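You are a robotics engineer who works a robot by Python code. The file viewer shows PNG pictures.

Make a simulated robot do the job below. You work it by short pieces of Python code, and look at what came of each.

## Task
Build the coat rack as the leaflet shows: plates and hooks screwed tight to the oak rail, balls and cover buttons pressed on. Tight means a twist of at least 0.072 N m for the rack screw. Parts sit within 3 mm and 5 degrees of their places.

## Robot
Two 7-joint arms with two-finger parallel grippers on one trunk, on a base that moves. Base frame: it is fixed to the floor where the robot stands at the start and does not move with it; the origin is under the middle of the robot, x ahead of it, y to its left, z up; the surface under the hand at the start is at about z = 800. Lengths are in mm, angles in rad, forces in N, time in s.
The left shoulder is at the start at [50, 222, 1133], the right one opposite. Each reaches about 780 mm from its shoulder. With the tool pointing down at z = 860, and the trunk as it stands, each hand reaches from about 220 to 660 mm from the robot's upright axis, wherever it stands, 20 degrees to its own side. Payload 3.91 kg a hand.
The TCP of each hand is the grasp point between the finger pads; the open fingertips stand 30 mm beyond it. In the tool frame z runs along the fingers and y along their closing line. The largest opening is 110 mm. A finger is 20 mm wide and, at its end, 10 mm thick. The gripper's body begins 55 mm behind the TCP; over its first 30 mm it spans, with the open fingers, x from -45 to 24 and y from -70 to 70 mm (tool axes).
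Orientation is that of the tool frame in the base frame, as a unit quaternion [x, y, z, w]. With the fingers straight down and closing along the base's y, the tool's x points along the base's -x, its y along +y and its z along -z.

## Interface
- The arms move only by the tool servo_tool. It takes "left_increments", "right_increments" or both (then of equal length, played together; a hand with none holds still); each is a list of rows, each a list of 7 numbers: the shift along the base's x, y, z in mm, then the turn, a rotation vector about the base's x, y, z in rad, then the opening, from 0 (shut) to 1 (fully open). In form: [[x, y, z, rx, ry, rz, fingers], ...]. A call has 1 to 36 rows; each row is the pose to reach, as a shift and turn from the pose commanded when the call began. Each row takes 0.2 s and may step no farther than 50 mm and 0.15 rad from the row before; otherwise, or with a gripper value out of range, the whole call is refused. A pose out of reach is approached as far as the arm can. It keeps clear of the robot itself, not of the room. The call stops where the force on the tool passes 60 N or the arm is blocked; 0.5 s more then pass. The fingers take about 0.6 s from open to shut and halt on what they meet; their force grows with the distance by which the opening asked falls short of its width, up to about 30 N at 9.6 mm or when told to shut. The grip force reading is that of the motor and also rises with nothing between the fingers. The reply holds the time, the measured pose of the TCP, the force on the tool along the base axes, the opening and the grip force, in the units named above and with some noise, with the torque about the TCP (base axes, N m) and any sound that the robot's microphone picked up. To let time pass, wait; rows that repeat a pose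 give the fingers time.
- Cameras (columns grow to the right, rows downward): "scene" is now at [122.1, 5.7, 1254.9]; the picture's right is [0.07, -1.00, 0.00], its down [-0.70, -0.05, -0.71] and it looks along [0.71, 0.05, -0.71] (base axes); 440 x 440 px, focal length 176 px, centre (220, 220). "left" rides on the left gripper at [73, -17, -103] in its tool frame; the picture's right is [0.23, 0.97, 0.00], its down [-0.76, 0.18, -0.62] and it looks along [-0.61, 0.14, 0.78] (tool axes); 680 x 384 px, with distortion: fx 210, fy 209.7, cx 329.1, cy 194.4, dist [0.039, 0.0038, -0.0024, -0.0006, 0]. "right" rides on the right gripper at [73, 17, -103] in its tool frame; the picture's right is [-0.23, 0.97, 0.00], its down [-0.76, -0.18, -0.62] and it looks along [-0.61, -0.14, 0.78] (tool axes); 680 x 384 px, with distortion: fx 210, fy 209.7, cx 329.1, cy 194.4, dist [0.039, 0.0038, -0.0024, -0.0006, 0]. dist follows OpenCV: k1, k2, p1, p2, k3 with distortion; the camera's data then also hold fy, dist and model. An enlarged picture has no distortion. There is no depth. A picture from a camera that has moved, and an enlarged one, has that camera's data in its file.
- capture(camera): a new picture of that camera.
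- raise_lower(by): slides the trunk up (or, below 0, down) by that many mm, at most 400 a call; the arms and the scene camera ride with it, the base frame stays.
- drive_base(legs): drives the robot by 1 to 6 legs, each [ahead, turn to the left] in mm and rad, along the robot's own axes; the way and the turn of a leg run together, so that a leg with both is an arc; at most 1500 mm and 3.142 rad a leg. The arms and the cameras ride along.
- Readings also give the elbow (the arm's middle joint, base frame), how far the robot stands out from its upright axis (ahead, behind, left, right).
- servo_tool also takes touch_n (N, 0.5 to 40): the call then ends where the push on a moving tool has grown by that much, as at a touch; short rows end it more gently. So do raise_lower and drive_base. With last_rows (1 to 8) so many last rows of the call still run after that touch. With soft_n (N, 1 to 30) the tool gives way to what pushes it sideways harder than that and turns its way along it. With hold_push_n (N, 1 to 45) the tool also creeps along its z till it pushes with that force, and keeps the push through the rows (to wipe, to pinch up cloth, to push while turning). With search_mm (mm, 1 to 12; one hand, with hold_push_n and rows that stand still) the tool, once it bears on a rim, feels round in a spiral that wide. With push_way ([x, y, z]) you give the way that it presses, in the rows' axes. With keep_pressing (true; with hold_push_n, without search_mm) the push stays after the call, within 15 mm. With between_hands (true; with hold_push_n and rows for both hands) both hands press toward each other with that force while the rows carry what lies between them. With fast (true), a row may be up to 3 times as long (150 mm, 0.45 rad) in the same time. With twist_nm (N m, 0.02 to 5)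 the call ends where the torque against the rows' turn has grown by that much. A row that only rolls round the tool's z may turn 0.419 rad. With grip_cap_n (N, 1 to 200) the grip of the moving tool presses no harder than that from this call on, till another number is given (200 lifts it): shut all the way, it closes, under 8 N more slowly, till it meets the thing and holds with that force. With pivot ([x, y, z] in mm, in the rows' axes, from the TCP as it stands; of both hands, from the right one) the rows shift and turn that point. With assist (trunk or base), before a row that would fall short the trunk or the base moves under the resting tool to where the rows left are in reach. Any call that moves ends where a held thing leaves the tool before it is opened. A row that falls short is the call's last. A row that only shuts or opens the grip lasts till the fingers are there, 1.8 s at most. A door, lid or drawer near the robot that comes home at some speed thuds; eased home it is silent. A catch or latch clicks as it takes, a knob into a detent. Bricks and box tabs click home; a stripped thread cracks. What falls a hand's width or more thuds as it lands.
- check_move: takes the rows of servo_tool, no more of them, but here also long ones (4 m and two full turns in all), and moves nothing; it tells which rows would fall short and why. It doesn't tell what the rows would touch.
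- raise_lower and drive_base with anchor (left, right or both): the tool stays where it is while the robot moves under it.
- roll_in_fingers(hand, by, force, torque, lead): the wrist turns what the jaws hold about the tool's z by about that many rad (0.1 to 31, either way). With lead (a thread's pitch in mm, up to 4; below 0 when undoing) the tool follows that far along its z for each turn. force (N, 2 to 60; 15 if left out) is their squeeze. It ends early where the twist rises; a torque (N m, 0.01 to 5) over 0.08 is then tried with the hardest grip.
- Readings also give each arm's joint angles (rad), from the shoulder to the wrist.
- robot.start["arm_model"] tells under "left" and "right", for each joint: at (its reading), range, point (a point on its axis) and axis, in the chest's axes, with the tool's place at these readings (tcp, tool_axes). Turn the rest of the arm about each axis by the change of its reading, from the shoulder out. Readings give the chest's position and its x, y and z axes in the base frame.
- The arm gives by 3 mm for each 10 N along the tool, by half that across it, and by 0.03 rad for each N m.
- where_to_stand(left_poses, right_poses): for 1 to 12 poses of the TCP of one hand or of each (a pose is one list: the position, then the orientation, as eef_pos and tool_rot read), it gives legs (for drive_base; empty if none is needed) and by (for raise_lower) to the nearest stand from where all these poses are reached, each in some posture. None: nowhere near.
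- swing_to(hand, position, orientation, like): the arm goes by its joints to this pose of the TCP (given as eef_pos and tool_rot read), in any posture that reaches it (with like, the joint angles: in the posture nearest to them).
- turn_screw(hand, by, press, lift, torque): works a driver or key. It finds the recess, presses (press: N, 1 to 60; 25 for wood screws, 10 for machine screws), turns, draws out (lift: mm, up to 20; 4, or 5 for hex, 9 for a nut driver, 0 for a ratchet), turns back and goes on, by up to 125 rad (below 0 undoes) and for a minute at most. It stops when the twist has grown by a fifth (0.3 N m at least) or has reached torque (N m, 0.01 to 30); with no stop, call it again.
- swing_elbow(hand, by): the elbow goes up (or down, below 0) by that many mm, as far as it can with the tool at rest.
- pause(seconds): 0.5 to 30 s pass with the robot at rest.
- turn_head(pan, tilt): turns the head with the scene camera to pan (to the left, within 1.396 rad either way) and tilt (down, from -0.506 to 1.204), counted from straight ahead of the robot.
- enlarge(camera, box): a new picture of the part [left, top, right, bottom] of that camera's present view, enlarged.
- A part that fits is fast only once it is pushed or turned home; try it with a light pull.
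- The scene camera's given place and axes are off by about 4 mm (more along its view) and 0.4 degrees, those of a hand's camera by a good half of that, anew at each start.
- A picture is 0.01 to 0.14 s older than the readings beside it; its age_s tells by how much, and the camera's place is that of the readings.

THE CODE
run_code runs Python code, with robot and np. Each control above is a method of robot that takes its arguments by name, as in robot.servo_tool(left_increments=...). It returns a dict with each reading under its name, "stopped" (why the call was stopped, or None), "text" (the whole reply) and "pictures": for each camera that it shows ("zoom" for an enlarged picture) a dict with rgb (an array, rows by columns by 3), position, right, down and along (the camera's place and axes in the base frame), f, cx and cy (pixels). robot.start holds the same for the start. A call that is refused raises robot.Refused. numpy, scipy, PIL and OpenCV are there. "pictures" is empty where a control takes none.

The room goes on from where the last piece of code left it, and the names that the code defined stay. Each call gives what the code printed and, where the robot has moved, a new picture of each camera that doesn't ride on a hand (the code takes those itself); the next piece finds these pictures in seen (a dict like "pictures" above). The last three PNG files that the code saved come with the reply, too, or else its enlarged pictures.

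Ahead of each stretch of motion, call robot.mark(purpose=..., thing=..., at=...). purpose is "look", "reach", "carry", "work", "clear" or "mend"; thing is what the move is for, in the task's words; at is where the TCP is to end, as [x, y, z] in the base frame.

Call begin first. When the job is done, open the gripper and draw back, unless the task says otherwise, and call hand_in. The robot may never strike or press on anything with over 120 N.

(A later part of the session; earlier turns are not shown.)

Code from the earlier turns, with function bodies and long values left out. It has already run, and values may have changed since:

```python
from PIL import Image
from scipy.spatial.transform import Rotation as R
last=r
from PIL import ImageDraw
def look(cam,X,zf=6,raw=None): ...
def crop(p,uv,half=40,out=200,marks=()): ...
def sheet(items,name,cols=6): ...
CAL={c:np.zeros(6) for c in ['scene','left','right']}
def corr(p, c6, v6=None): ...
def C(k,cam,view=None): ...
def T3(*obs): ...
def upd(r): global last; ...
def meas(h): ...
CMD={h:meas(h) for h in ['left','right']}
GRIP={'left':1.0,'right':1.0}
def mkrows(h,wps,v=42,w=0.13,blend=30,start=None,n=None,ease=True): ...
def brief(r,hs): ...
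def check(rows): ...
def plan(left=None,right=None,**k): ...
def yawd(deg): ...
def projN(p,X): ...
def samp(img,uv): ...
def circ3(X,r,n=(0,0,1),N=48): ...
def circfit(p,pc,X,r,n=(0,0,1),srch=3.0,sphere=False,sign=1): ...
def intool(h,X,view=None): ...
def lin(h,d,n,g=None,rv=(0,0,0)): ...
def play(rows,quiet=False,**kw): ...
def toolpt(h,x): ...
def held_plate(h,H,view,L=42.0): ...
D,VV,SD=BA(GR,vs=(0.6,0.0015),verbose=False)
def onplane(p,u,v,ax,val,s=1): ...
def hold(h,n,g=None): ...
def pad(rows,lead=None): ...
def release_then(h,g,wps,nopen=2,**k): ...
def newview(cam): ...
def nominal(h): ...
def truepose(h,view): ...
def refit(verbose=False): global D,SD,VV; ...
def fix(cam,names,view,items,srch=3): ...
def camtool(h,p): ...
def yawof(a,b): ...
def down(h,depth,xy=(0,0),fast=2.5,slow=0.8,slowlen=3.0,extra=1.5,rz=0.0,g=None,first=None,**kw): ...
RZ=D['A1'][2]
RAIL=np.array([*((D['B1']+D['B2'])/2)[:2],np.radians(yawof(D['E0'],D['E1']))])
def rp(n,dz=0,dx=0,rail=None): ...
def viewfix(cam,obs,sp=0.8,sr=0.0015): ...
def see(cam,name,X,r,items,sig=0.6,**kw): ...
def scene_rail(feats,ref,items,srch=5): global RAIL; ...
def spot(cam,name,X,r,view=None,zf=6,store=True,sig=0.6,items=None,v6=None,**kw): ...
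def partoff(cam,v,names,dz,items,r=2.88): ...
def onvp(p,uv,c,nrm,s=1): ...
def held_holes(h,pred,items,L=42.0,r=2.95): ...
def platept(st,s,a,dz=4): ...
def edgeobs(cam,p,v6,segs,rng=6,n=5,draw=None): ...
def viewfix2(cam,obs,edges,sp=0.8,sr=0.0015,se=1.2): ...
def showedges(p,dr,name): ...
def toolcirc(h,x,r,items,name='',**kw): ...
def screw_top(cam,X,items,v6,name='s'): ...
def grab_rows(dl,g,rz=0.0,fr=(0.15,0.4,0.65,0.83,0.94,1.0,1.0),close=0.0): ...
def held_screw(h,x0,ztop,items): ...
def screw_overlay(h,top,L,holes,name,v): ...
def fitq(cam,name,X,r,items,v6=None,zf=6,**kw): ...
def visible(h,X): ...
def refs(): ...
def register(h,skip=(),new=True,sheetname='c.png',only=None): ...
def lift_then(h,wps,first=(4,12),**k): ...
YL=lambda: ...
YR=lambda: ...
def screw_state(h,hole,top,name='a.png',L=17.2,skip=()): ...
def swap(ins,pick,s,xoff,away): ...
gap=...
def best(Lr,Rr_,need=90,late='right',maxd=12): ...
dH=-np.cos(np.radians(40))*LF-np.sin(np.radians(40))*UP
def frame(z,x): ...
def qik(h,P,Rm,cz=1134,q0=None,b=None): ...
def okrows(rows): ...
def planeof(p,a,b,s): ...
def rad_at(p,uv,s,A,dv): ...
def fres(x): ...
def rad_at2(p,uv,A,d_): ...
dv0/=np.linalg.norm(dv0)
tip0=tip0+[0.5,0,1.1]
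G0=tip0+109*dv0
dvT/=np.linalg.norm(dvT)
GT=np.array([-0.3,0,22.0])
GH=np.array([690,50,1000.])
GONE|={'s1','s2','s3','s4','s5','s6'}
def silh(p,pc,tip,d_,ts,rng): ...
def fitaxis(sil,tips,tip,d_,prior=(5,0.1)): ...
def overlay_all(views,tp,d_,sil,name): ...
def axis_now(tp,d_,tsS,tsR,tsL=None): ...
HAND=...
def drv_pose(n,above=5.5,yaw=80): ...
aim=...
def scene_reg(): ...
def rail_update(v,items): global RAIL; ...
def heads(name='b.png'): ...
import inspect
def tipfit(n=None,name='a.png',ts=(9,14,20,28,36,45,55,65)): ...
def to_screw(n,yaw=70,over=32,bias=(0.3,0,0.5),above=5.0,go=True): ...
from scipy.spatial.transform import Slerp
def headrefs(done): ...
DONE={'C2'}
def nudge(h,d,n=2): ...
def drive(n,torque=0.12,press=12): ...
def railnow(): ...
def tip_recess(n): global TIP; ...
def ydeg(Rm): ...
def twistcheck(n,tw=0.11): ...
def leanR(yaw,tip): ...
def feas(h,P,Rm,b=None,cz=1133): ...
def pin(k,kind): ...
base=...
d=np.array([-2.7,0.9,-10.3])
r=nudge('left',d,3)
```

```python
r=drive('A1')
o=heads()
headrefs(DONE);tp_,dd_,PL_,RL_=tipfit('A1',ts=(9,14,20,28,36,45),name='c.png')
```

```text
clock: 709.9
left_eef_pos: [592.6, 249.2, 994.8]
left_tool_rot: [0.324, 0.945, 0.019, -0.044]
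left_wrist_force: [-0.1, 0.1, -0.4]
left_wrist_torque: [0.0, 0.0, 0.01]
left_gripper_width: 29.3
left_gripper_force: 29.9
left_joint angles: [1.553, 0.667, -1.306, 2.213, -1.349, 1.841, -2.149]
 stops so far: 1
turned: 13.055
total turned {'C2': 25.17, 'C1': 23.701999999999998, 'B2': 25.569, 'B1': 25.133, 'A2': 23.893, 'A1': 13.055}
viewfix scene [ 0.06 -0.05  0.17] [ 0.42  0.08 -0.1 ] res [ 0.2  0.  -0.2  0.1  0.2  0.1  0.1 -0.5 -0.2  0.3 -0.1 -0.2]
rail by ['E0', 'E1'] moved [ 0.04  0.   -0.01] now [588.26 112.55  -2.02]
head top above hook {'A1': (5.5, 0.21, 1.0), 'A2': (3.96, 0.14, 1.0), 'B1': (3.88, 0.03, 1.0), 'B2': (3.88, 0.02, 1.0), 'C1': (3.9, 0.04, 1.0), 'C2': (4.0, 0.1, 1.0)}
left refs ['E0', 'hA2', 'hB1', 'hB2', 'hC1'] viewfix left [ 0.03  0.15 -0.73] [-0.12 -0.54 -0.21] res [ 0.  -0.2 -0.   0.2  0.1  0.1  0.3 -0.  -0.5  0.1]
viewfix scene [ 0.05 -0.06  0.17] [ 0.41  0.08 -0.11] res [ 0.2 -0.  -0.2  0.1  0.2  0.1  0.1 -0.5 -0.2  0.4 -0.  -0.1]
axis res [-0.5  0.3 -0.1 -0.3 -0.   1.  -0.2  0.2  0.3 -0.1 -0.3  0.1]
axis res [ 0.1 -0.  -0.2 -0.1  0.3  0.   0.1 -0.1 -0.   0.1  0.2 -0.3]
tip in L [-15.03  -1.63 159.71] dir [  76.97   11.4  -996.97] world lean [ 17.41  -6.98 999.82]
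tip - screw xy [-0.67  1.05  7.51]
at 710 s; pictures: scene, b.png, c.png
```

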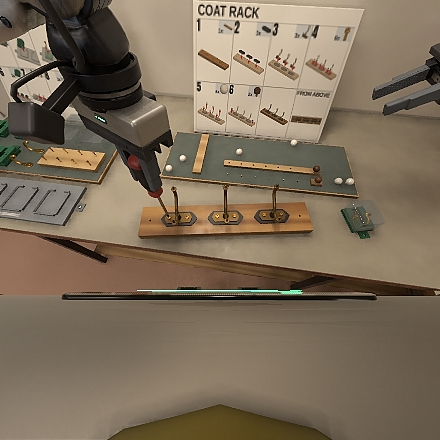

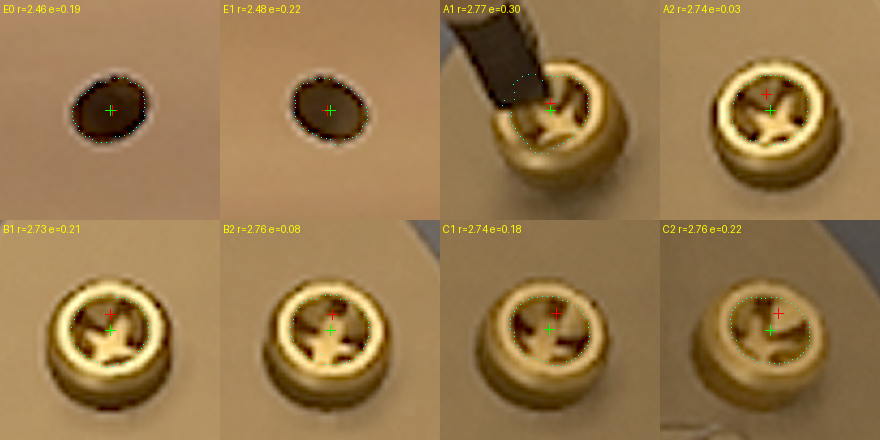

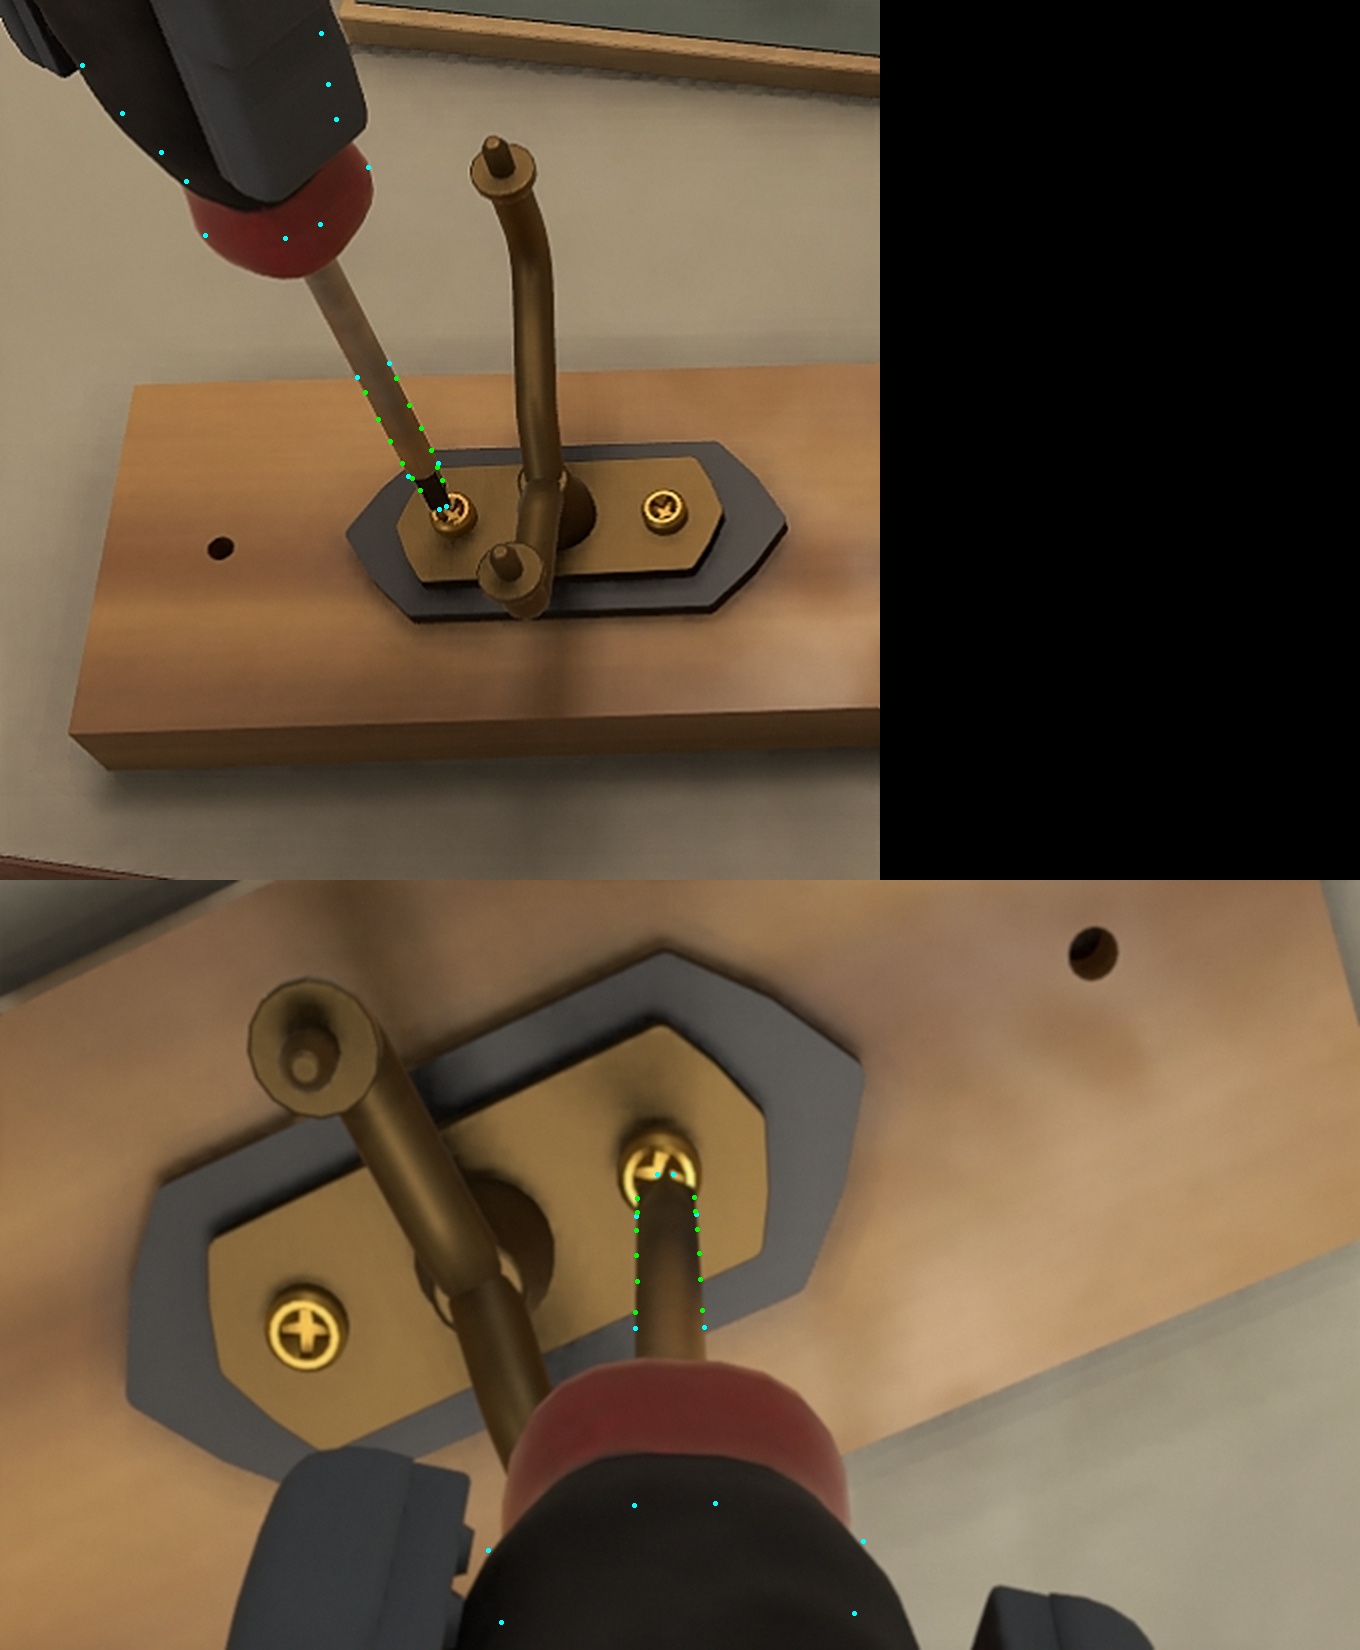

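```python
TIP=np.array([-15.0,-1.6,159.3])
r=drive('A1')
o=heads()
```

```text
clock: 754.9
left_eef_pos: [591.3, 248.7, 987.9]
left_tool_rot: [0.939, -0.338, 0.05, 0.023]
left_wrist_force: [0.4, -0.3, -0.3]
left_wrist_torque: [0.0, 0.0, 0.0]
left_gripper_width: 29.3
left_gripper_force: 30.2
left_joint angles: [1.747, 0.798, -1.497, 2.353, -1.424, 1.553, 0.948]
 stops so far: 1
turned: 12.863
stopped: the twist has grown
total turned {'C2': 25.17, 'C1': 23.701999999999998, 'B2': 25.569, 'B1': 25.133, 'A2': 23.893, 'A1': 25.918}
viewfix scene [ 0.05 -0.13  0.21] [ 0.36  0.09 -0.12] res [ 0.2 -0.1 -0.1  0.1 -0.1  0.1  0.2 -0.3 -0.1  0.2 -0.1 -0.2]
rail by ['E0', 'E1'] moved [0.01 0.03 0.01] now [588.27 112.59  -2.01]
head top above hook {'A1': (4.1, 0.12, 1.0), 'A2': (3.99, 0.15, 1.0), 'B1': (3.81, 0.03, 1.0), 'B2': (3.8, 0.03, 1.0), 'C1': (3.89, 0.09, 1.0), 'C2': (3.97, 0.11, 1.0)}
at 755 s; pictures: scene, b.png
```

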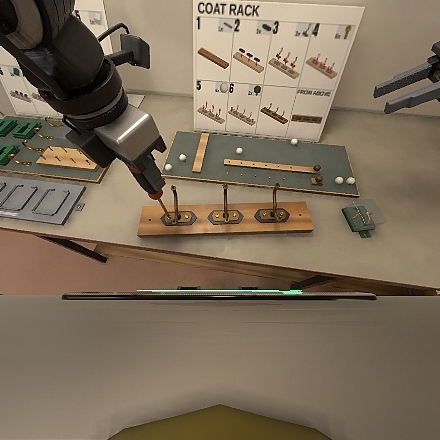

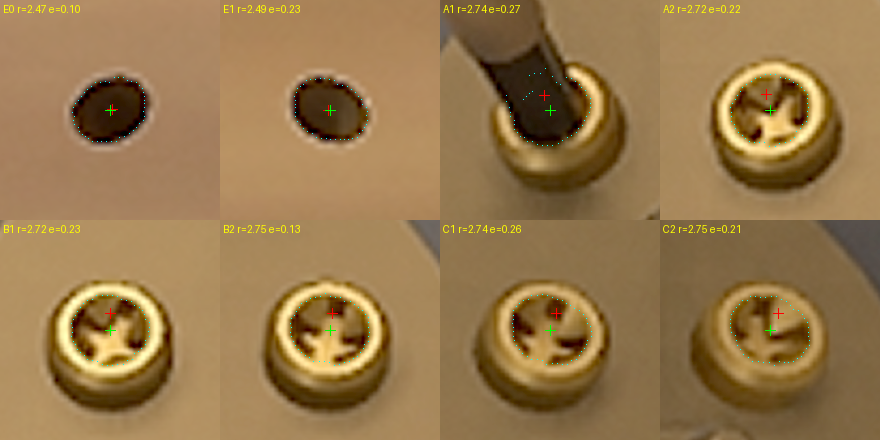

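```python
GONE.discard('hA1');tip_recess('A1')
twistcheck('A1')
YEND={'C2':-34.3,'C1':139.8,'B2':56.2,'B1':-47.6,'A2':47.1}
v=scene_reg();ims=[]
for n in ['A2','B1','B2','C1','C2']:
    X=rp(n,8+3.4);p=look('scene',X,8);pc=corr(p,CAL['scene'],VV[v])
    g=np.linspace(-4.5,4.5,240);GX,GY=np.meshgrid(-g,-g,indexing='ij')
    Q=projN(pc,np.c_[X[0]+GX.ravel(),X[1]+GY.ravel(),np.full(GX.size,X[2])])
    im=samp(np.asarray(p['rgb']).astype(float),Q).reshape(240,240,3);im=Image.fromarray((255*(im/im.max())**0.8).astype(np.uint8));d=ImageDraw.Draw(im)
    for k in range(4):
        a=np.radians(YEND[n]+90*k);d.line([120-75*np.sin(a),120-75*np.cos(a),120-115*np.sin(a),120-115*np.cos(a)],fill='cyan',width=2)
    ims.append((im,n+' %.1f'%(YEND[n]%90)))
sheet(ims,'a.png',5)
```

```text
viewfix scene [ 0.05 -0.14  0.21] [ 0.36  0.08 -0.09] res [ 0.2 -0.1 -0.1  0.1 -0.1  0.1  0.2 -0.3 -0.1  0.2 -0.1 -0.1]
rail by ['E0', 'E1'] moved [ 0. -0.  0.] now [588.28 112.58  -2.01]
left refs ['E0', 'hA2', 'hB1', 'hB2', 'hC1'] viewfix left [-0.6   0.72  0.58] [-0.86 -0.19 -0.93] res [ 0.1  0.1  0.1  0.3 -0.1 -0.1 -0.2  0.1  0.  -0.1]
tip from recess [-17.33  -1.58 158.81] was [-15.   -1.6 159.3] true-meas [ 2.05 -0.25  0.57]
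left pos [591.5 249.1 987.9] err [0. 0. 0.] rot err mrad [0. 0. 0.] F [-0.1  0.4  0.3] T [-0.01  0.01  0.02] w 29.3 gf 30.2 q [ 1.73  0.81 -1.48  2.35 -1.42  1.55  0.79]
t 757.7 chest z 1117.5 left joints allow a turn about the tool's z of: [3.665, -2.269] | stopped in row 12 (left hand): the torque grew by the amount asked; the commanded pose is now the measured one
turned -0.142
viewfix scene [ 0.02 -0.15  0.18] [ 0.38  0.02 -0.15] res [ 0.1 -0.1  0.1  0.1 -0.   0.1  0.1 -0.3 -0.1  0.2 -0.1 -0.1]
at 758 s; pictures: scene, a.png
```

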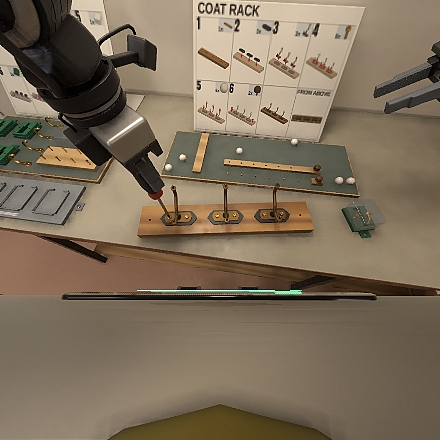

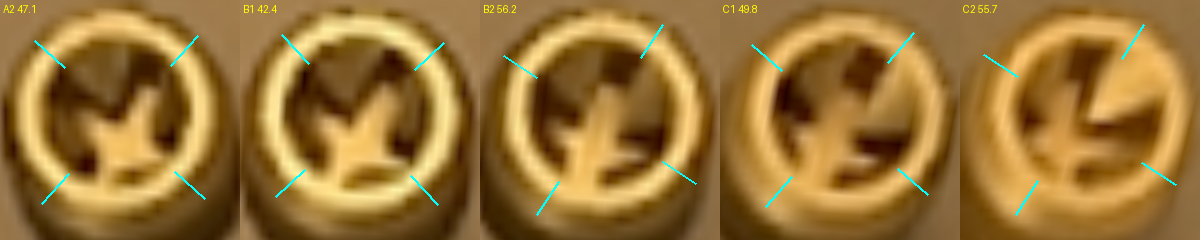

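```python
TIP=np.array([-17.1,-1.6,158.8]);DIRL=np.array([-0.094,-0.011,0.9955])
R1=leanR(61,DIRL);P1=rp('C2',8+3.9+3.0)-R1.apply(TIP)
P0,R0=CMD['left'];zt=RZ+8+45+TIP[2];d=P1-P0;sl=Slerp([0,1],R.concatenate([R0,R1]))
wps=[(np.r_[P0[:2]+0.01*d[:2],zt],sl(0.05),None),(np.r_[P0[:2]+0.99*d[:2],zt],sl(0.95),None),(P1,R1,None)]
rw=lift_then('left',wps,first=(3,8),v=36,w=0.14,blend=14)
tips=np.array([P0+r_[:3]+(R.from_rotvec(r_[3:6])*R0).apply(TIP) for r_ in rw]);a=RAIL[2]
print(np.c_[(tips[:,:2]-RAIL[:2])@[-np.sin(a),np.cos(a)],(tips[:,:2]-RAIL[:2])@[np.cos(a),np.sin(a)],tips[:,2]-RZ-8].round(0))
print(qik('left',P1,R1,cz=1118), okrows({'left':rw}))
```

```text
[[ 136.   -1.    4.]
 [ 136.   -1.    9.]
 [ 134.   -1.   27.]
 [ 115.   -1.   44.]
 [  84.   -1.   44.]
 [  53.   -1.   44.]
 [  23.   -1.   44.]
 [  -8.   -1.   44.]
 [ -38.   -1.   44.]
 [ -69.   -1.   44.]
 [ -99.   -0.   44.]
 [-129.   -0.   41.]
 [-135.   -0.   18.]
 [-136.    0.    7.]]
(array([ 1.69, -0.18, -1.47,  1.49, -1.42,  1.57, -0.32]), np.float64(0.0), np.float64(0.0)) True
at 758 s; pictures: scene
```

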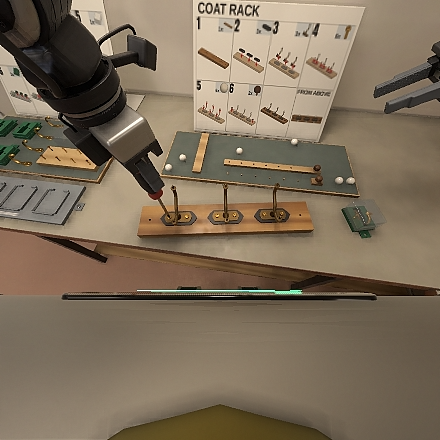

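```python
robot.mark(purpose="mend",thing="rack screw",at=[float(x) for x in P1])
r=play({'left':rw})
HEADZ=3.9;railnow();GONE.add('hC2');e=aim('C2')
```

```text
left pos [584.9 -26.  993.4] err [ 2.27 -0.76 -0.82] rot err mrad [ 5.  -0.2 -0.4] F [ 0.2 -0.3 -0.9] T [-0.01  0.   -0.01] w 29.3 gf 29.9 q [ 1.69 -0.18 -1.48  1.48 -1.41  1.57 -0.33]
t 760.8 chest z 1118.3 left joints allow a turn about the tool's z of: [2.618, -3.491]
viewfix scene [ 0.02 -0.08  0.07] [ 0.44  0.   -0.17] res [ 0.2 -0.  -0.3  0.2  0.3 -0.  -0.1 -0.4 -0.2  0.2  0.   0. ]
rail by ['E0', 'E1'] moved [-0.   -0.01 -0.03] now [588.27 112.57  -2.03]
left refs ['E1', 'b4'] viewfix left [-1.19  0.24  0.28] [-0.34 -0.75 -0.28] res [-0.2  0.1  0.1 -0.2]
viewfix scene [ 0.03 -0.14  0.07] [ 0.28 -0.03 -0.11] res [ 0.1 -0.  -0.3  0.1  0.3 -0.1 -0.2  0.1  0.1 -0.1]
tip - head [ 2.2  -0.26  2.07] lean mrad [-55.7 -70.1] bias [ 2.2  -1.33 -0.94]
at 761 s; pictures: scene, a.png
```

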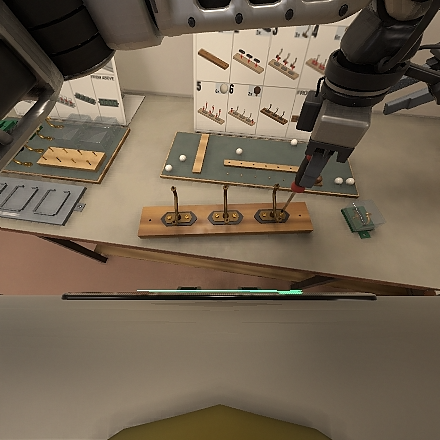

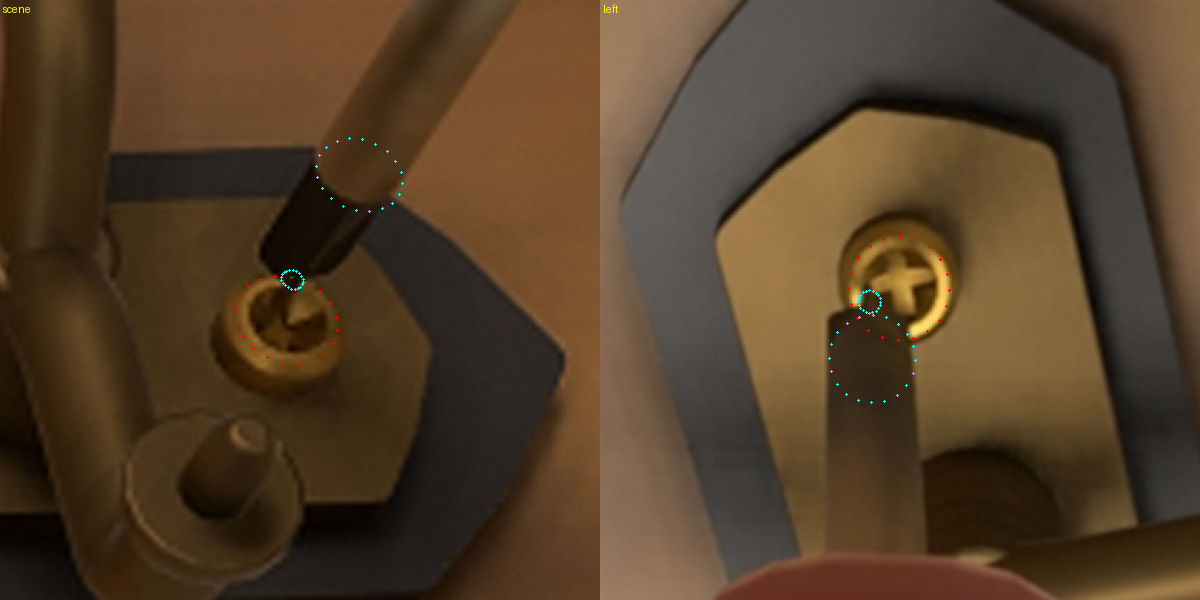

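```python
robot.mark(purpose="mend",thing="rack screw",at=[float(x) for x in CMD['left'][0]+[-2.2,0.2,-5]])
r=down('left',5.0,xy=(-2.3,0.2),first=[0,0.3],fast=1.2,slow=0.8,slowlen=3.0,extra=2.5,touch_n=4)
e=aim('C2')
```

```text
left pos [581.9 -24.9 990.3] err [1.57 0.14 0.  ] rot err mrad [ 2.3  0.5 -0.4] F [ 0.  -1.1  0.1] T [-0.08  0.03 -0.01] w 29.3 gf 29.9 q [ 1.69 -0.18 -1.48  1.49 -1.42  1.57 -0.32]
t 763.6 chest z 1118.2 left joints allow a turn about the tool's z of: [2.618, -3.491] | stopped in row 11 (left hand): the force on the tool changed by as much as was asked; the commanded pose now lies on the row's line, as far along as the tool got
went down 3.1 of 5.0
left refs ['E1', 'b4'] viewfix left [ 0.99 -0.43  0.18] [0.3  1.15 0.43] res [ 0.1 -0.1  0.2 -0. ]
viewfix scene [ 0.02 -0.17  0.14] [ 0.27 -0.03 -0.1 ] res [ 0.2 -0.  -0.1  0.1  0.1 -0.1 -0.2  0.1  0.1 -0.1]
tip - head [-0.21 -0.4  -1.1 ] lean mrad [-58.1 -72. ] bias [ 2.48 -1.39 -0.18]
at 764 s; pictures: scene, a.png
```

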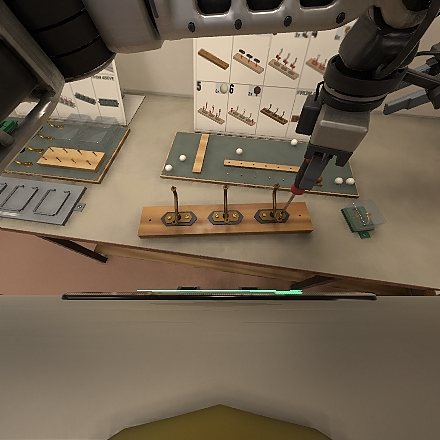

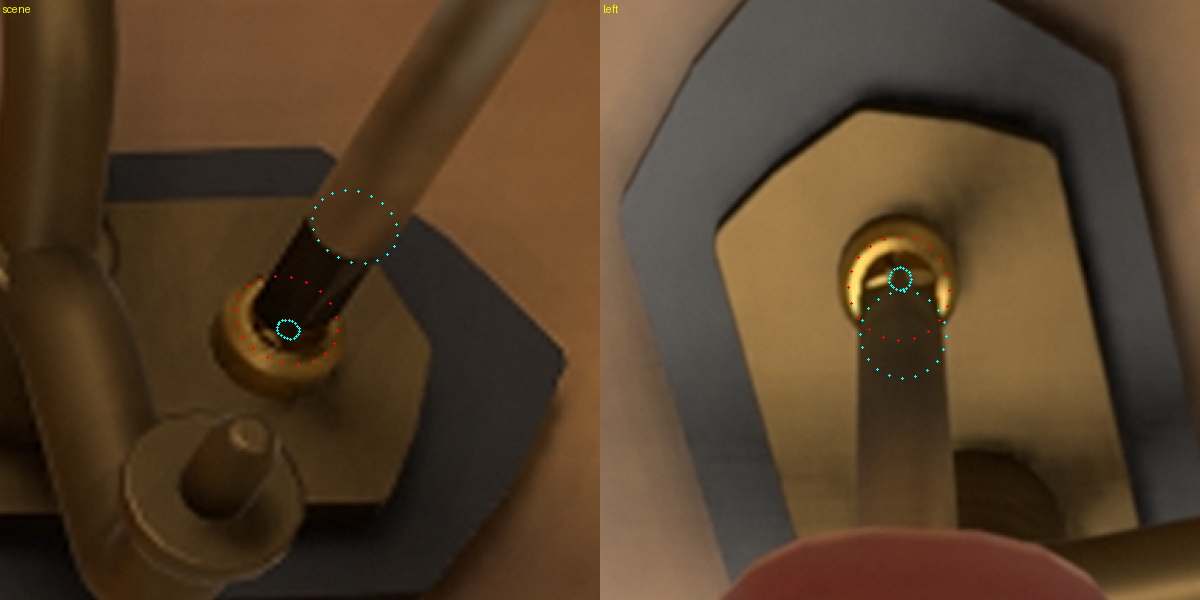

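```python
CMD['left']=meas('left');y0=ydeg(CMD['left'][1])
twistcheck('C2')
print(y0,ydeg(CMD['left'][1]));e=aim('C2')
```

```text
left pos [580.7 -24.8 989.6] err [-0.55 -1.37  0.  ] rot err mrad [-1.6 -1.4  3.5] F [-0.8 -1.2  7.3] T [-0.06  0.16 -0.02] w 29.3 gf 29.9 q [ 1.66 -0.21 -1.46  1.43 -1.41  1.64 -1.09]
t 770.8 chest z 1118.3 left joints allow a turn about the tool's z of: [1.92, -4.189]
turned -0.746
60.93749824441352 18.19481851915587
left refs ['E1', 'b5', 'b6', 'hA2', 'hB1', 'hB2', 'hC1'] viewfix left [ 0.33  1.33 -0.67] [-0.19 -0.84 -0.96] res [ 0.1 -0.4 -0.3  0.2 -0.5  0.4 -0.2 -0.7  0.1  0.1 -0.   0.2  0.3  0.8]
viewfix scene [-0.   -0.2   0.14] [ 0.3  -0.06 -0.23] res [ 0.1 -0.1 -0.1  0.1  0.1 -0.1 -0.1  0.1  0.  -0.1]
tip - head [ 0.65  0.21 -2.04] lean mrad [-90.1 -17.9] bias [ 1.02  0.72 -0.42]
at 771 s; pictures: scene, a.png
```

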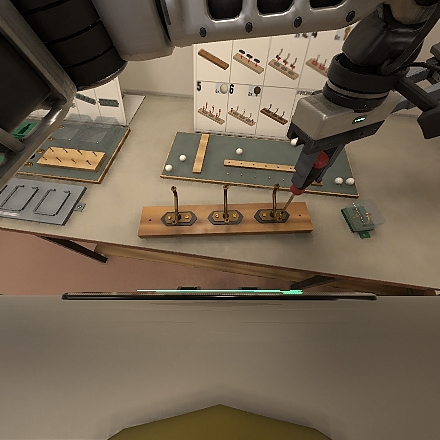

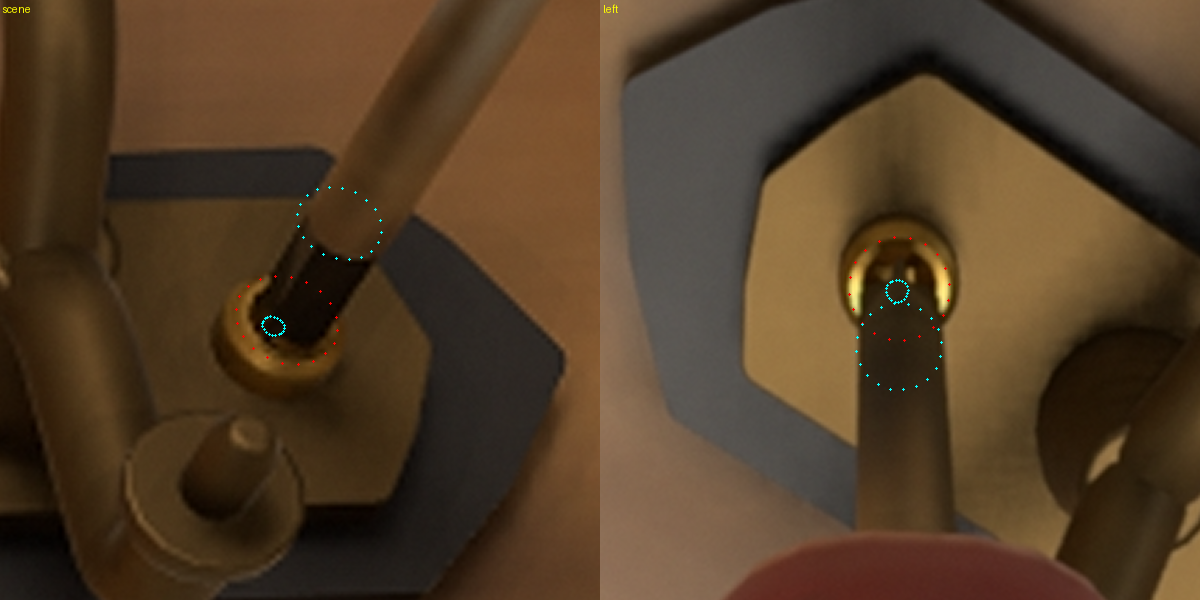

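```python
ims=[]
for cam in ('left','scene','right'):
    newview(cam)
    X=rp('C2',12)
    try:
        p=look(cam,X,14 if cam!='right' else 8);pc=corr(p,CAL[cam],None);uv=projN(pc,X)[0];hf=np.linalg.norm(np.diff(projN(pc,[X,X+pc['right']*8]),axis=0))
        im=crop(p,uv,hf,500);a=np.asarray(im).astype(float);ims.append((Image.fromarray((255*(a/255)**0.55).astype(np.uint8)),cam))
    except Exception as ex:print(cam,ex)
sheet(ims,'a.png',3)
```

```text
at 771 s; pictures: a.png
```

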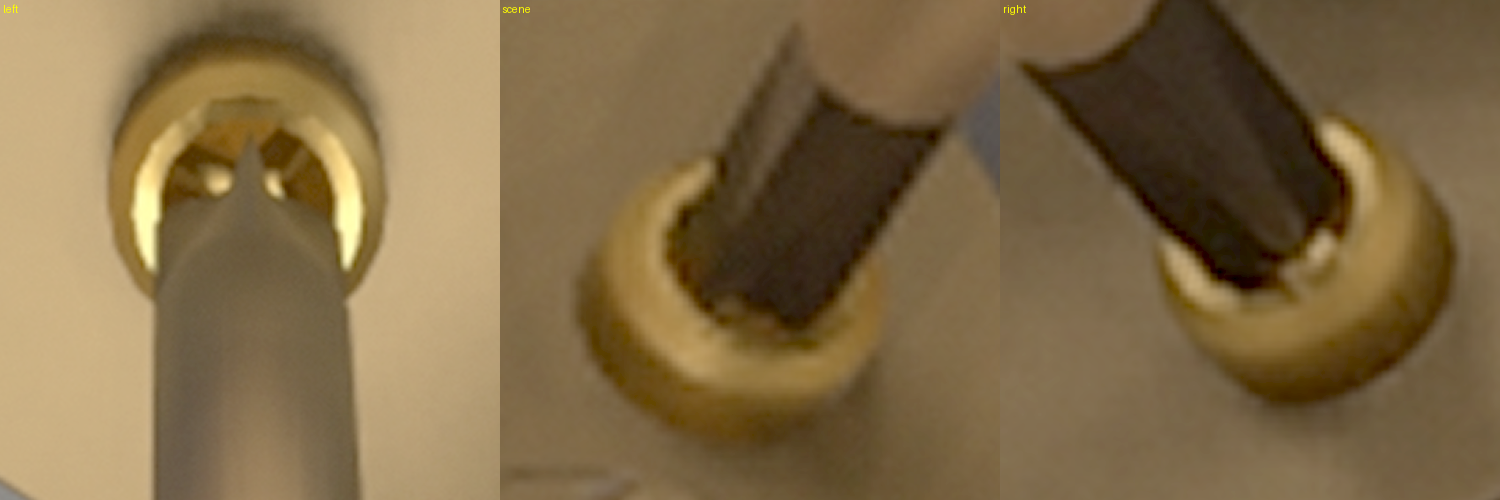

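```python
P0,R0=CMD['left'];off=np.r_[(meas('left')[0]-rp('C2'))[:2],0]
angs=list(-np.cumsum([0.06]*8+[0.03]*8+[0.025]*20))
rw=np.array([np.r_[R.from_euler('z',a).apply(off)-off,0,0,a,0] for a in angs])
robot.mark(purpose="mend",thing="rack screw",at=[float(x) for x in P0])
r=play({'left':rw},hold_push_n=10,twist_nm=0.12);CMD['left']=meas('left')
print(ydeg(CMD['left'][1]));e=aim('C2')
def closeup(n,name='b.png'):
    ims=[]
    for cam in ('left','scene','right'):
        newview(cam);X=rp(n,12)
        p=look(cam,X,14 if cam!='right' else 8);pc=corr(p,CAL[cam],None);uv=projN(pc,X)[0];hf=np.linalg.norm(np.diff(projN(pc,[X,X+pc['right']*8]),axis=0))
        im=crop(p,uv,hf,400);a=np.asarray(im).astype(float);ims.append((Image.fromarray((255*(a/255)**0.55).astype(np.uint8)),cam))
    sheet(ims,name,3)
closeup('C2')
```

```text
left pos [582.3 -22.7 988.5] err [0. 0. 0.] rot err mrad [0. 0. 0.] F [-0.1  0.1 -0.1] T [-0.04  0.    0.04] w 29.3 gf 30.2 q [ 1.66 -0.27 -1.45  1.38 -1.43  1.74 -2.07]
t 778.9 chest z 1118.1 left joints allow a turn about the tool's z of: [0.873, -5.236] | stopped in row 27 (left hand): the torque grew by the amount asked; the commanded pose is now the measured one
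-37.819952210049195
left refs ['E1', 'b1', 'b2', 'b3', 'hA2', 'hB1', 'hB2', 'hC1'] viewfix left [0.22 0.47 0.28] [ 0.07 -0.87  1.05] res [-0.4 -0.2  0.3 -0.3 -0.2 -0.5 -0.3 -0.4 -0.   0.3  0.2  0.1  0.2  0.2  0.1  0. ]
viewfix scene [ 0.03 -0.19  0.13] [ 0.23  0.05 -0.16] res [ 0.3 -0.1 -0.2  0.1  0.   0.1 -0.2  0.1  0.1 -0.2]
tip - head [ 0.63 -0.42 -3.04] lean mrad [-66.6  66.5] bias [-0.12  0.08 -0.32]
at 779 s; pictures: scene, a.png, b.png
```

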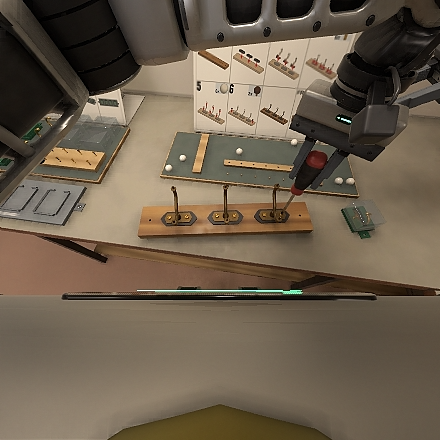

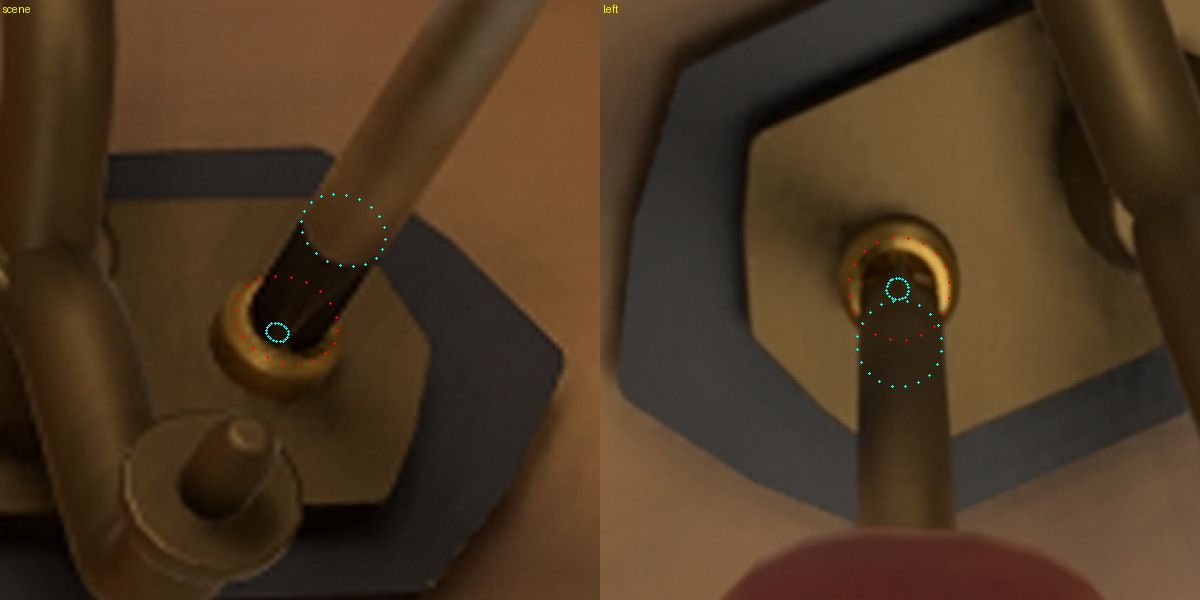

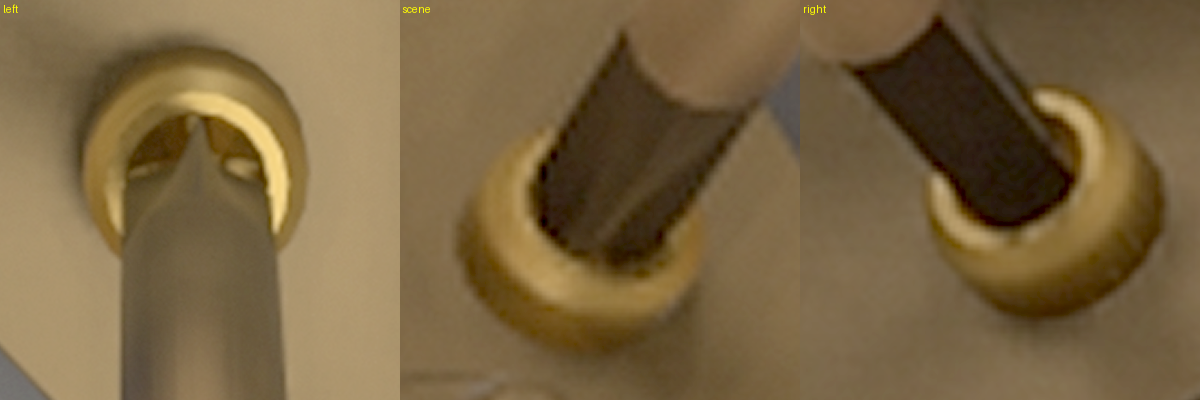

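```python
GONE.discard('hC2');YEND['C2']=-37.8;YEND['A1']=131.5
print('GH',GH,'GT',GT,'dvT',dvT,'dH',dH,'tip0',tip0,'dv0',dv0,'G0',G0)
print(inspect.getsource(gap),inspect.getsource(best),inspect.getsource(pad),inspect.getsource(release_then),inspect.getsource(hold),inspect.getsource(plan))
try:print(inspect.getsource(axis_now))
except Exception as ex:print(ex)
print(CMD['right'][0],ydeg(CMD['left'][1]),GRIP)
tip_recess('C2')
```

```text
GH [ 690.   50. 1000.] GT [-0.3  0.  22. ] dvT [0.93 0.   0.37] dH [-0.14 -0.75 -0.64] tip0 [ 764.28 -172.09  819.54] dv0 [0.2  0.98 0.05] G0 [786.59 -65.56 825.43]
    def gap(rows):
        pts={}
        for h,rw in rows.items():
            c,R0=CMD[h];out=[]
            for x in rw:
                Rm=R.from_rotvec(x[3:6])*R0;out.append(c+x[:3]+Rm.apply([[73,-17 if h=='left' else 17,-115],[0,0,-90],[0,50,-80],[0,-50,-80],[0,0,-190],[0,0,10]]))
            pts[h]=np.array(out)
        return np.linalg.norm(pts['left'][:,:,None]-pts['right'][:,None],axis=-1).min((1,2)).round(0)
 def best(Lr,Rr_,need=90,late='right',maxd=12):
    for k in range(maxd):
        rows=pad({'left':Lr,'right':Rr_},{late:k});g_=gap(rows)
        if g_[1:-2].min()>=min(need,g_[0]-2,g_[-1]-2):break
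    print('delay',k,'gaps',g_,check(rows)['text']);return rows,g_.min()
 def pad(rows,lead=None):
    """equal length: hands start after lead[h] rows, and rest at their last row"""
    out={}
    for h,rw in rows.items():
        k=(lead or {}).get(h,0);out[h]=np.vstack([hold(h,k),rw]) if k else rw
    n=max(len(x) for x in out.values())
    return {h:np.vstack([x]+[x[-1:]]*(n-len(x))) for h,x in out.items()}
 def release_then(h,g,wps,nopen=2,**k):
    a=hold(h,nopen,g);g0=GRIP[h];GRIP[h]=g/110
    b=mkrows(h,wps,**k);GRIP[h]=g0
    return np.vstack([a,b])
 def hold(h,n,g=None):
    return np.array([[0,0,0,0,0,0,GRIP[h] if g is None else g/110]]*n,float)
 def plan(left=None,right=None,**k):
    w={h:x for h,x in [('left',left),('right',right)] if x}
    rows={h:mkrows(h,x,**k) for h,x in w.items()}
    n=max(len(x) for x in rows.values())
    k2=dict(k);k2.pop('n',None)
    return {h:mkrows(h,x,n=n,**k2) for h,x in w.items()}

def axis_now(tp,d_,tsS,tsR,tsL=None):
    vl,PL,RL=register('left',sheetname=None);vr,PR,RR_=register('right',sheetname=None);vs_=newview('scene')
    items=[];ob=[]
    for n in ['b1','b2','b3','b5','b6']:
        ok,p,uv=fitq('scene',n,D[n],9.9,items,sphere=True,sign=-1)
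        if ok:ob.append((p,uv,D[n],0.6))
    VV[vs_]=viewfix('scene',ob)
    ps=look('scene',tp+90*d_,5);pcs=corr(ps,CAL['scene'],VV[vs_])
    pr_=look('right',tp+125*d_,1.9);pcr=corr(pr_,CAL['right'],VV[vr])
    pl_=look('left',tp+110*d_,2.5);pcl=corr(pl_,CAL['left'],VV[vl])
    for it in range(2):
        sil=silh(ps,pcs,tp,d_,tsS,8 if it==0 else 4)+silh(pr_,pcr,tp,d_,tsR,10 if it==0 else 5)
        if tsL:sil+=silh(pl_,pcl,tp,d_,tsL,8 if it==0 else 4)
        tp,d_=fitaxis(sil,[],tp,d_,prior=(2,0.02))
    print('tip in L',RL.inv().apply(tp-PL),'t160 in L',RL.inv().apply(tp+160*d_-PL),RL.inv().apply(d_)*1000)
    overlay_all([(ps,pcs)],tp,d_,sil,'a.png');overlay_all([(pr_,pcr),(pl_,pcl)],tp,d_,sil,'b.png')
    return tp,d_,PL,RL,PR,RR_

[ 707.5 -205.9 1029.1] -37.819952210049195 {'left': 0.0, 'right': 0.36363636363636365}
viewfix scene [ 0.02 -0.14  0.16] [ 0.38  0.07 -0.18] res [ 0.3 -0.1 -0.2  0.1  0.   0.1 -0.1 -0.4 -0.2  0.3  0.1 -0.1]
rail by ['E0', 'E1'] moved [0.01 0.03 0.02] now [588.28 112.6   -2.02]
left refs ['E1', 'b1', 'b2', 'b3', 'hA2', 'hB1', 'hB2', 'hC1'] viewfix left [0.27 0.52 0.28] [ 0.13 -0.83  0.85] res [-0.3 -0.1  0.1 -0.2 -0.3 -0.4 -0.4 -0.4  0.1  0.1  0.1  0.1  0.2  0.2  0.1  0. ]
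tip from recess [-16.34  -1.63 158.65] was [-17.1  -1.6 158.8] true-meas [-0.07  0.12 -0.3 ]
at 779 s; pictures: 1435_zoom.png, 1436_zoom.png, 1437_zoom.png
```

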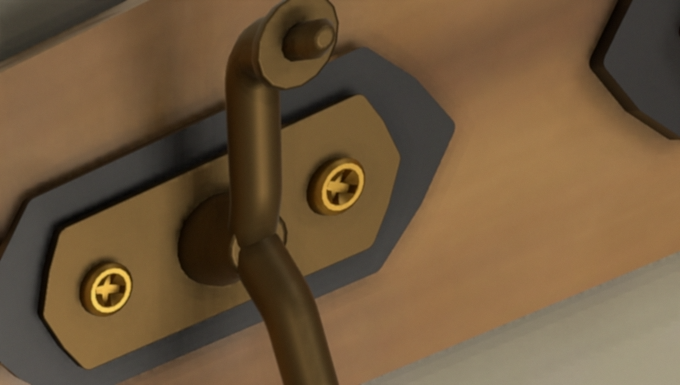

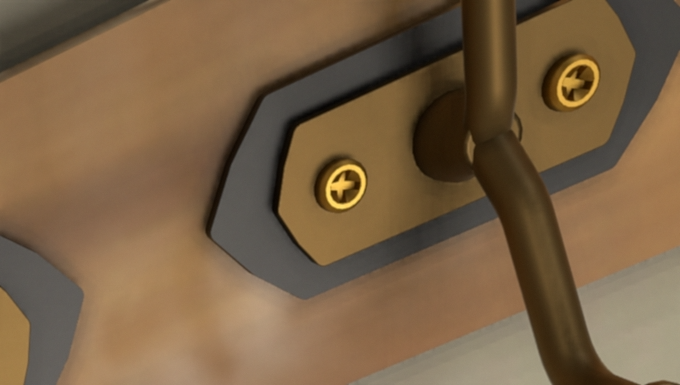

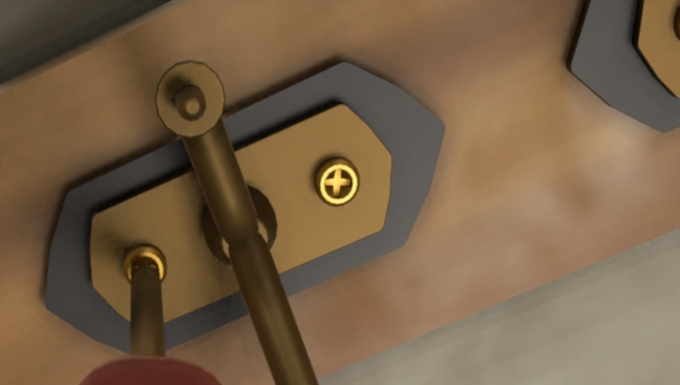

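```python
TIP=np.array([-16.6,-1.6,158.7]);DIRL=np.array([-0.092,-0.011,0.9957])
def rot_to(a,b):
    a=a/np.linalg.norm(a);b=b/np.linalg.norm(b);ax=np.cross(a,b);return R.from_rotvec(ax/np.linalg.norm(ax)*np.arctan2(np.linalg.norm(ax),a@b))
PRH,RRh=HAND[1];dHn=-RRh.apply(dvT/np.linalg.norm(dvT));GHn=PRH+RRh.apply(GT)
RLn=rot_to(HAND[0][1].apply(DIRL),dHn)*HAND[0][1];PLn=GHn+109*dHn-RLn.apply(TIP)
print(GHn,dHn,PLn,qik('left',PLn,RLn,cz=1118),qik('right',PRH,RRh,cz=1118))
P0,R0=CMD['left']
Lr=lift_then('left',[(P0+[3,0,75],R0,None),(PLn,RLn,None)],first=(2,5,11),v=32,w=0.12,blend=35)
zR=RRh.apply([0,0,1])
Rr_=mkrows('right',[(PRH-70*zR,RRh,40),(PRH,RRh,40)],v=34,blend=25)
rows=pad({'left':Lr,'right':Rr_},{'right':len(Lr)-len(Rr_)+4})
def skel():
    S=[]
    for k in 'ABC':
        for a,b in [((0,0),(0,14)),((0,14),(38,38)),((38,38),(40,72)),((0,14),(-28,22)),((-28,22),(-30,46))]:
            for t in np.linspace(0,1,8):S.append(rp(k+'p',8+a[1]+t*(b[1]-a[1]),a[0]+t*(b[0]-a[0])))
    return np.array(S)
SK=skel()
for xl,xr in zip(rows['left'],rows['right']):
    Rm=R.from_rotvec(xl[3:6])*R0;tp=P0+xl[:3]+Rm.apply(TIP);ax=tp-np.linspace(0,185,38)[:,None]*Rm.apply(DIRL)
    Rq=R.from_rotvec(xr[3:6])*CMD['right'][1];loc=Rq.inv().apply(ax[[0,10,20,22,30]]-(CMD['right'][0]+xr[:3]))
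    print(tp.round(0),'hook',np.linalg.norm(ax[:,None]-SK,axis=-1).min().round(0),'t110 in right',loc[3].round(0))
print(gap(rows),okrows(rows),len(rows['left']))
```

```text
[ 690.   50. 1000.] [-0.14 -0.75 -0.64] [ 695.29   88.32 1032.62] (array([ 1.28,  0.46, -1.06,  1.68, -1.27,  1.28, -2.16]), np.float64(0.0), np.float64(0.0)) (array([ 1.  ,  0.99, -0.93,  2.01, -1.16,  0.92, -0.71]), np.float64(0.0), np.float64(0.0))
[584. -23. 831.] hook 21.0 t110 in right [   3. -137.  194.]
[584. -23. 834.] hook 21.0 t110 in right [   6. -137.  192.]
[584. -23. 840.] hook 21.0 t110 in right [  11. -137.  190.]
[584. -23. 856.] hook 24.0 t110 in right [  25. -136.  182.]
[586. -24. 884.] hook 40.0 t110 in right [  51. -133.  170.]
[593. -25. 899.] hook 38.0 t110 in right [  67. -123.  171.]
[600. -28. 900.] hook 33.0 t110 in right [  71. -113.  178.]
[608. -30. 900.] hook 30.0 t110 in right [  73. -103.  187.]
[616. -31. 902.] hook 28.0 t110 in right [ 75. -93. 195.]
[626. -33. 905.] hook 29.0 t110 in right [ 78. -82. 204.]
[636. -34. 910.] hook 34.0 t110 in right [ 72. -69. 197.]
[648. -34. 915.] hook 41.0 t110 in right [ 58. -54. 178.]
[660. -34. 922.] hook 52.0 t110 in right [ 45. -37. 160.]
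[670. -33. 927.] hook 61.0 t110 in right [ 32. -21. 141.]
[674. -32. 930.] hook 65.0 t110 in right [ 17.  -9. 118.]
[674. -32. 930.] hook 65.0 t110 in right [ 4. -2. 90.]
[674. -32. 930.] hook 65.0 t110 in right [ 1. -0. 58.]
[674. -32. 930.] hook 65.0 t110 in right [ 1. -0. 34.]
[674. -32. 930.] hook 65.0 t110 in right [ 1. -0. 22.]
[204. 205. 206. 210. 215. 219. 223. 228. 234. 241. 231. 208. 185. 162. 135. 103.  73.  54.  46.] True 19
at 779 s; pictures: scene
```

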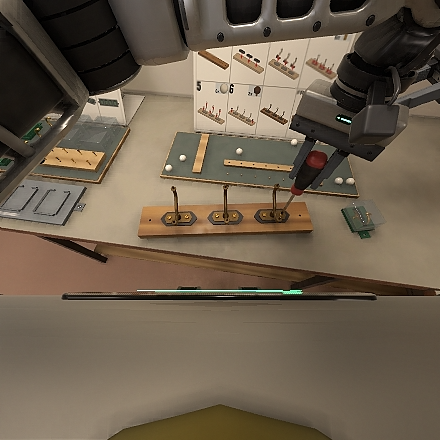

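```python
robot.mark(purpose="carry",thing="screwdriver",at=[float(x) for x in PLn])
r=play(rows)
railnow()
tp,d_,PL,RL,PR,RR_=axis_now(GHn+109*dHn,-dHn,(12,25,40,55,70,82),(30,45,60,75,140,150),None)
for t in (100,109,120):print(t,'in right',RR_.inv().apply(tp+t*d_-PR))
print('dir in right',RR_.inv().apply(d_),'wanted',dvT,GT)
```

```text
left pos [ 695.5   86.1 1034.3] err [ 0.21 -2.22  1.68] rot err mrad [ 3.2 -3.2  0.3] F [ 0.3 -0.5 -1.2] T [ 0.05 -0.01  0.  ] w 29.3 gf 30.6 q [ 1.35  0.49 -1.15  1.68 -1.21  1.22 -2.19]
right pos [ 686.8   32.2 1010.3] err [ 0.38  1.15 -0.3 ] rot err mrad [-2.3 -1.6 -2.4] F [ 0.1  0.1 -0.3] T [ 0.02  0.03 -0.05] w 40.1 gf 0.0 q [ 0.98  0.98 -0.92  2.01 -1.17  0.93 -0.7 ]
t 783.1 chest z 1119.6 left joints allow a turn about the tool's z of: [0.873, -6.283] | right joints allow a turn about the tool's z of: [4.712, -2.269]
viewfix scene [ 0.02 -0.11  0.15] [ 0.51  0.01 -0.12] res [ 0.  -0.  -0.   0.1  0.2  0.   0.1 -0.4 -0.3  0.3  0.1 -0.1]
rail by ['E0', 'E1'] moved [ 0.03 -0.63 -0.08] now [588.3  111.98  -2.09]
left refs ['E1', 'b1', 'b2', 'b3', 'b5', 'hB1', 'hB2', 'hC1', 'hC2'] viewfix left [0.61 0.24 0.42] [0.27 1.   0.03] res [-0.   0.2  0.4 -0.3  0.6 -0.3  0.3 -0.2  4.4 -9.7  0.2  0.5 -0.1  0.5 -0.5 -0.5 -0.4 -0.3]
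right refs ['E0', 'b2', 'b3', 'hA2'] viewfix right [ 0.24  0.05 -0.66] [-0.06  0.34  0.09] res [ 0.1 -0.   0.2  0.1  0.7  0.  -0.3 -0. ]
viewfix scene [ 0.05 -0.2   0.14] [ 0.31 -0.03 -0.08] res [ 0.1 -0.1 -0.1  0.1  0.2 -0.  -0.3  0.2  0.1 -0.2]
axis res [  1.   -0.8   0.4  -0.9  -1.3   8.4   1.5 -10.8   1.1  -0.4]
axis res [ 0.7 -0.4  0.  -0.7 -0.2  0.6  0.8 -1.7  1.6 -0.3]
tip in L [-16.42  -1.72 158.39] t160 in L [-0.74 -0.28 -0.83] [  98.03    9.04 -995.14]
100 in right [-8.35  0.62 16.98]
109 in right [ 0.02  0.55 20.29]
120 in right [10.25  0.46 24.33]
dir in right [ 0.93 -0.01  0.37] wanted [0.93 0.   0.37] [-0.3  0.  22. ]
at 783 s; pictures: scene, a.png, b.png
```

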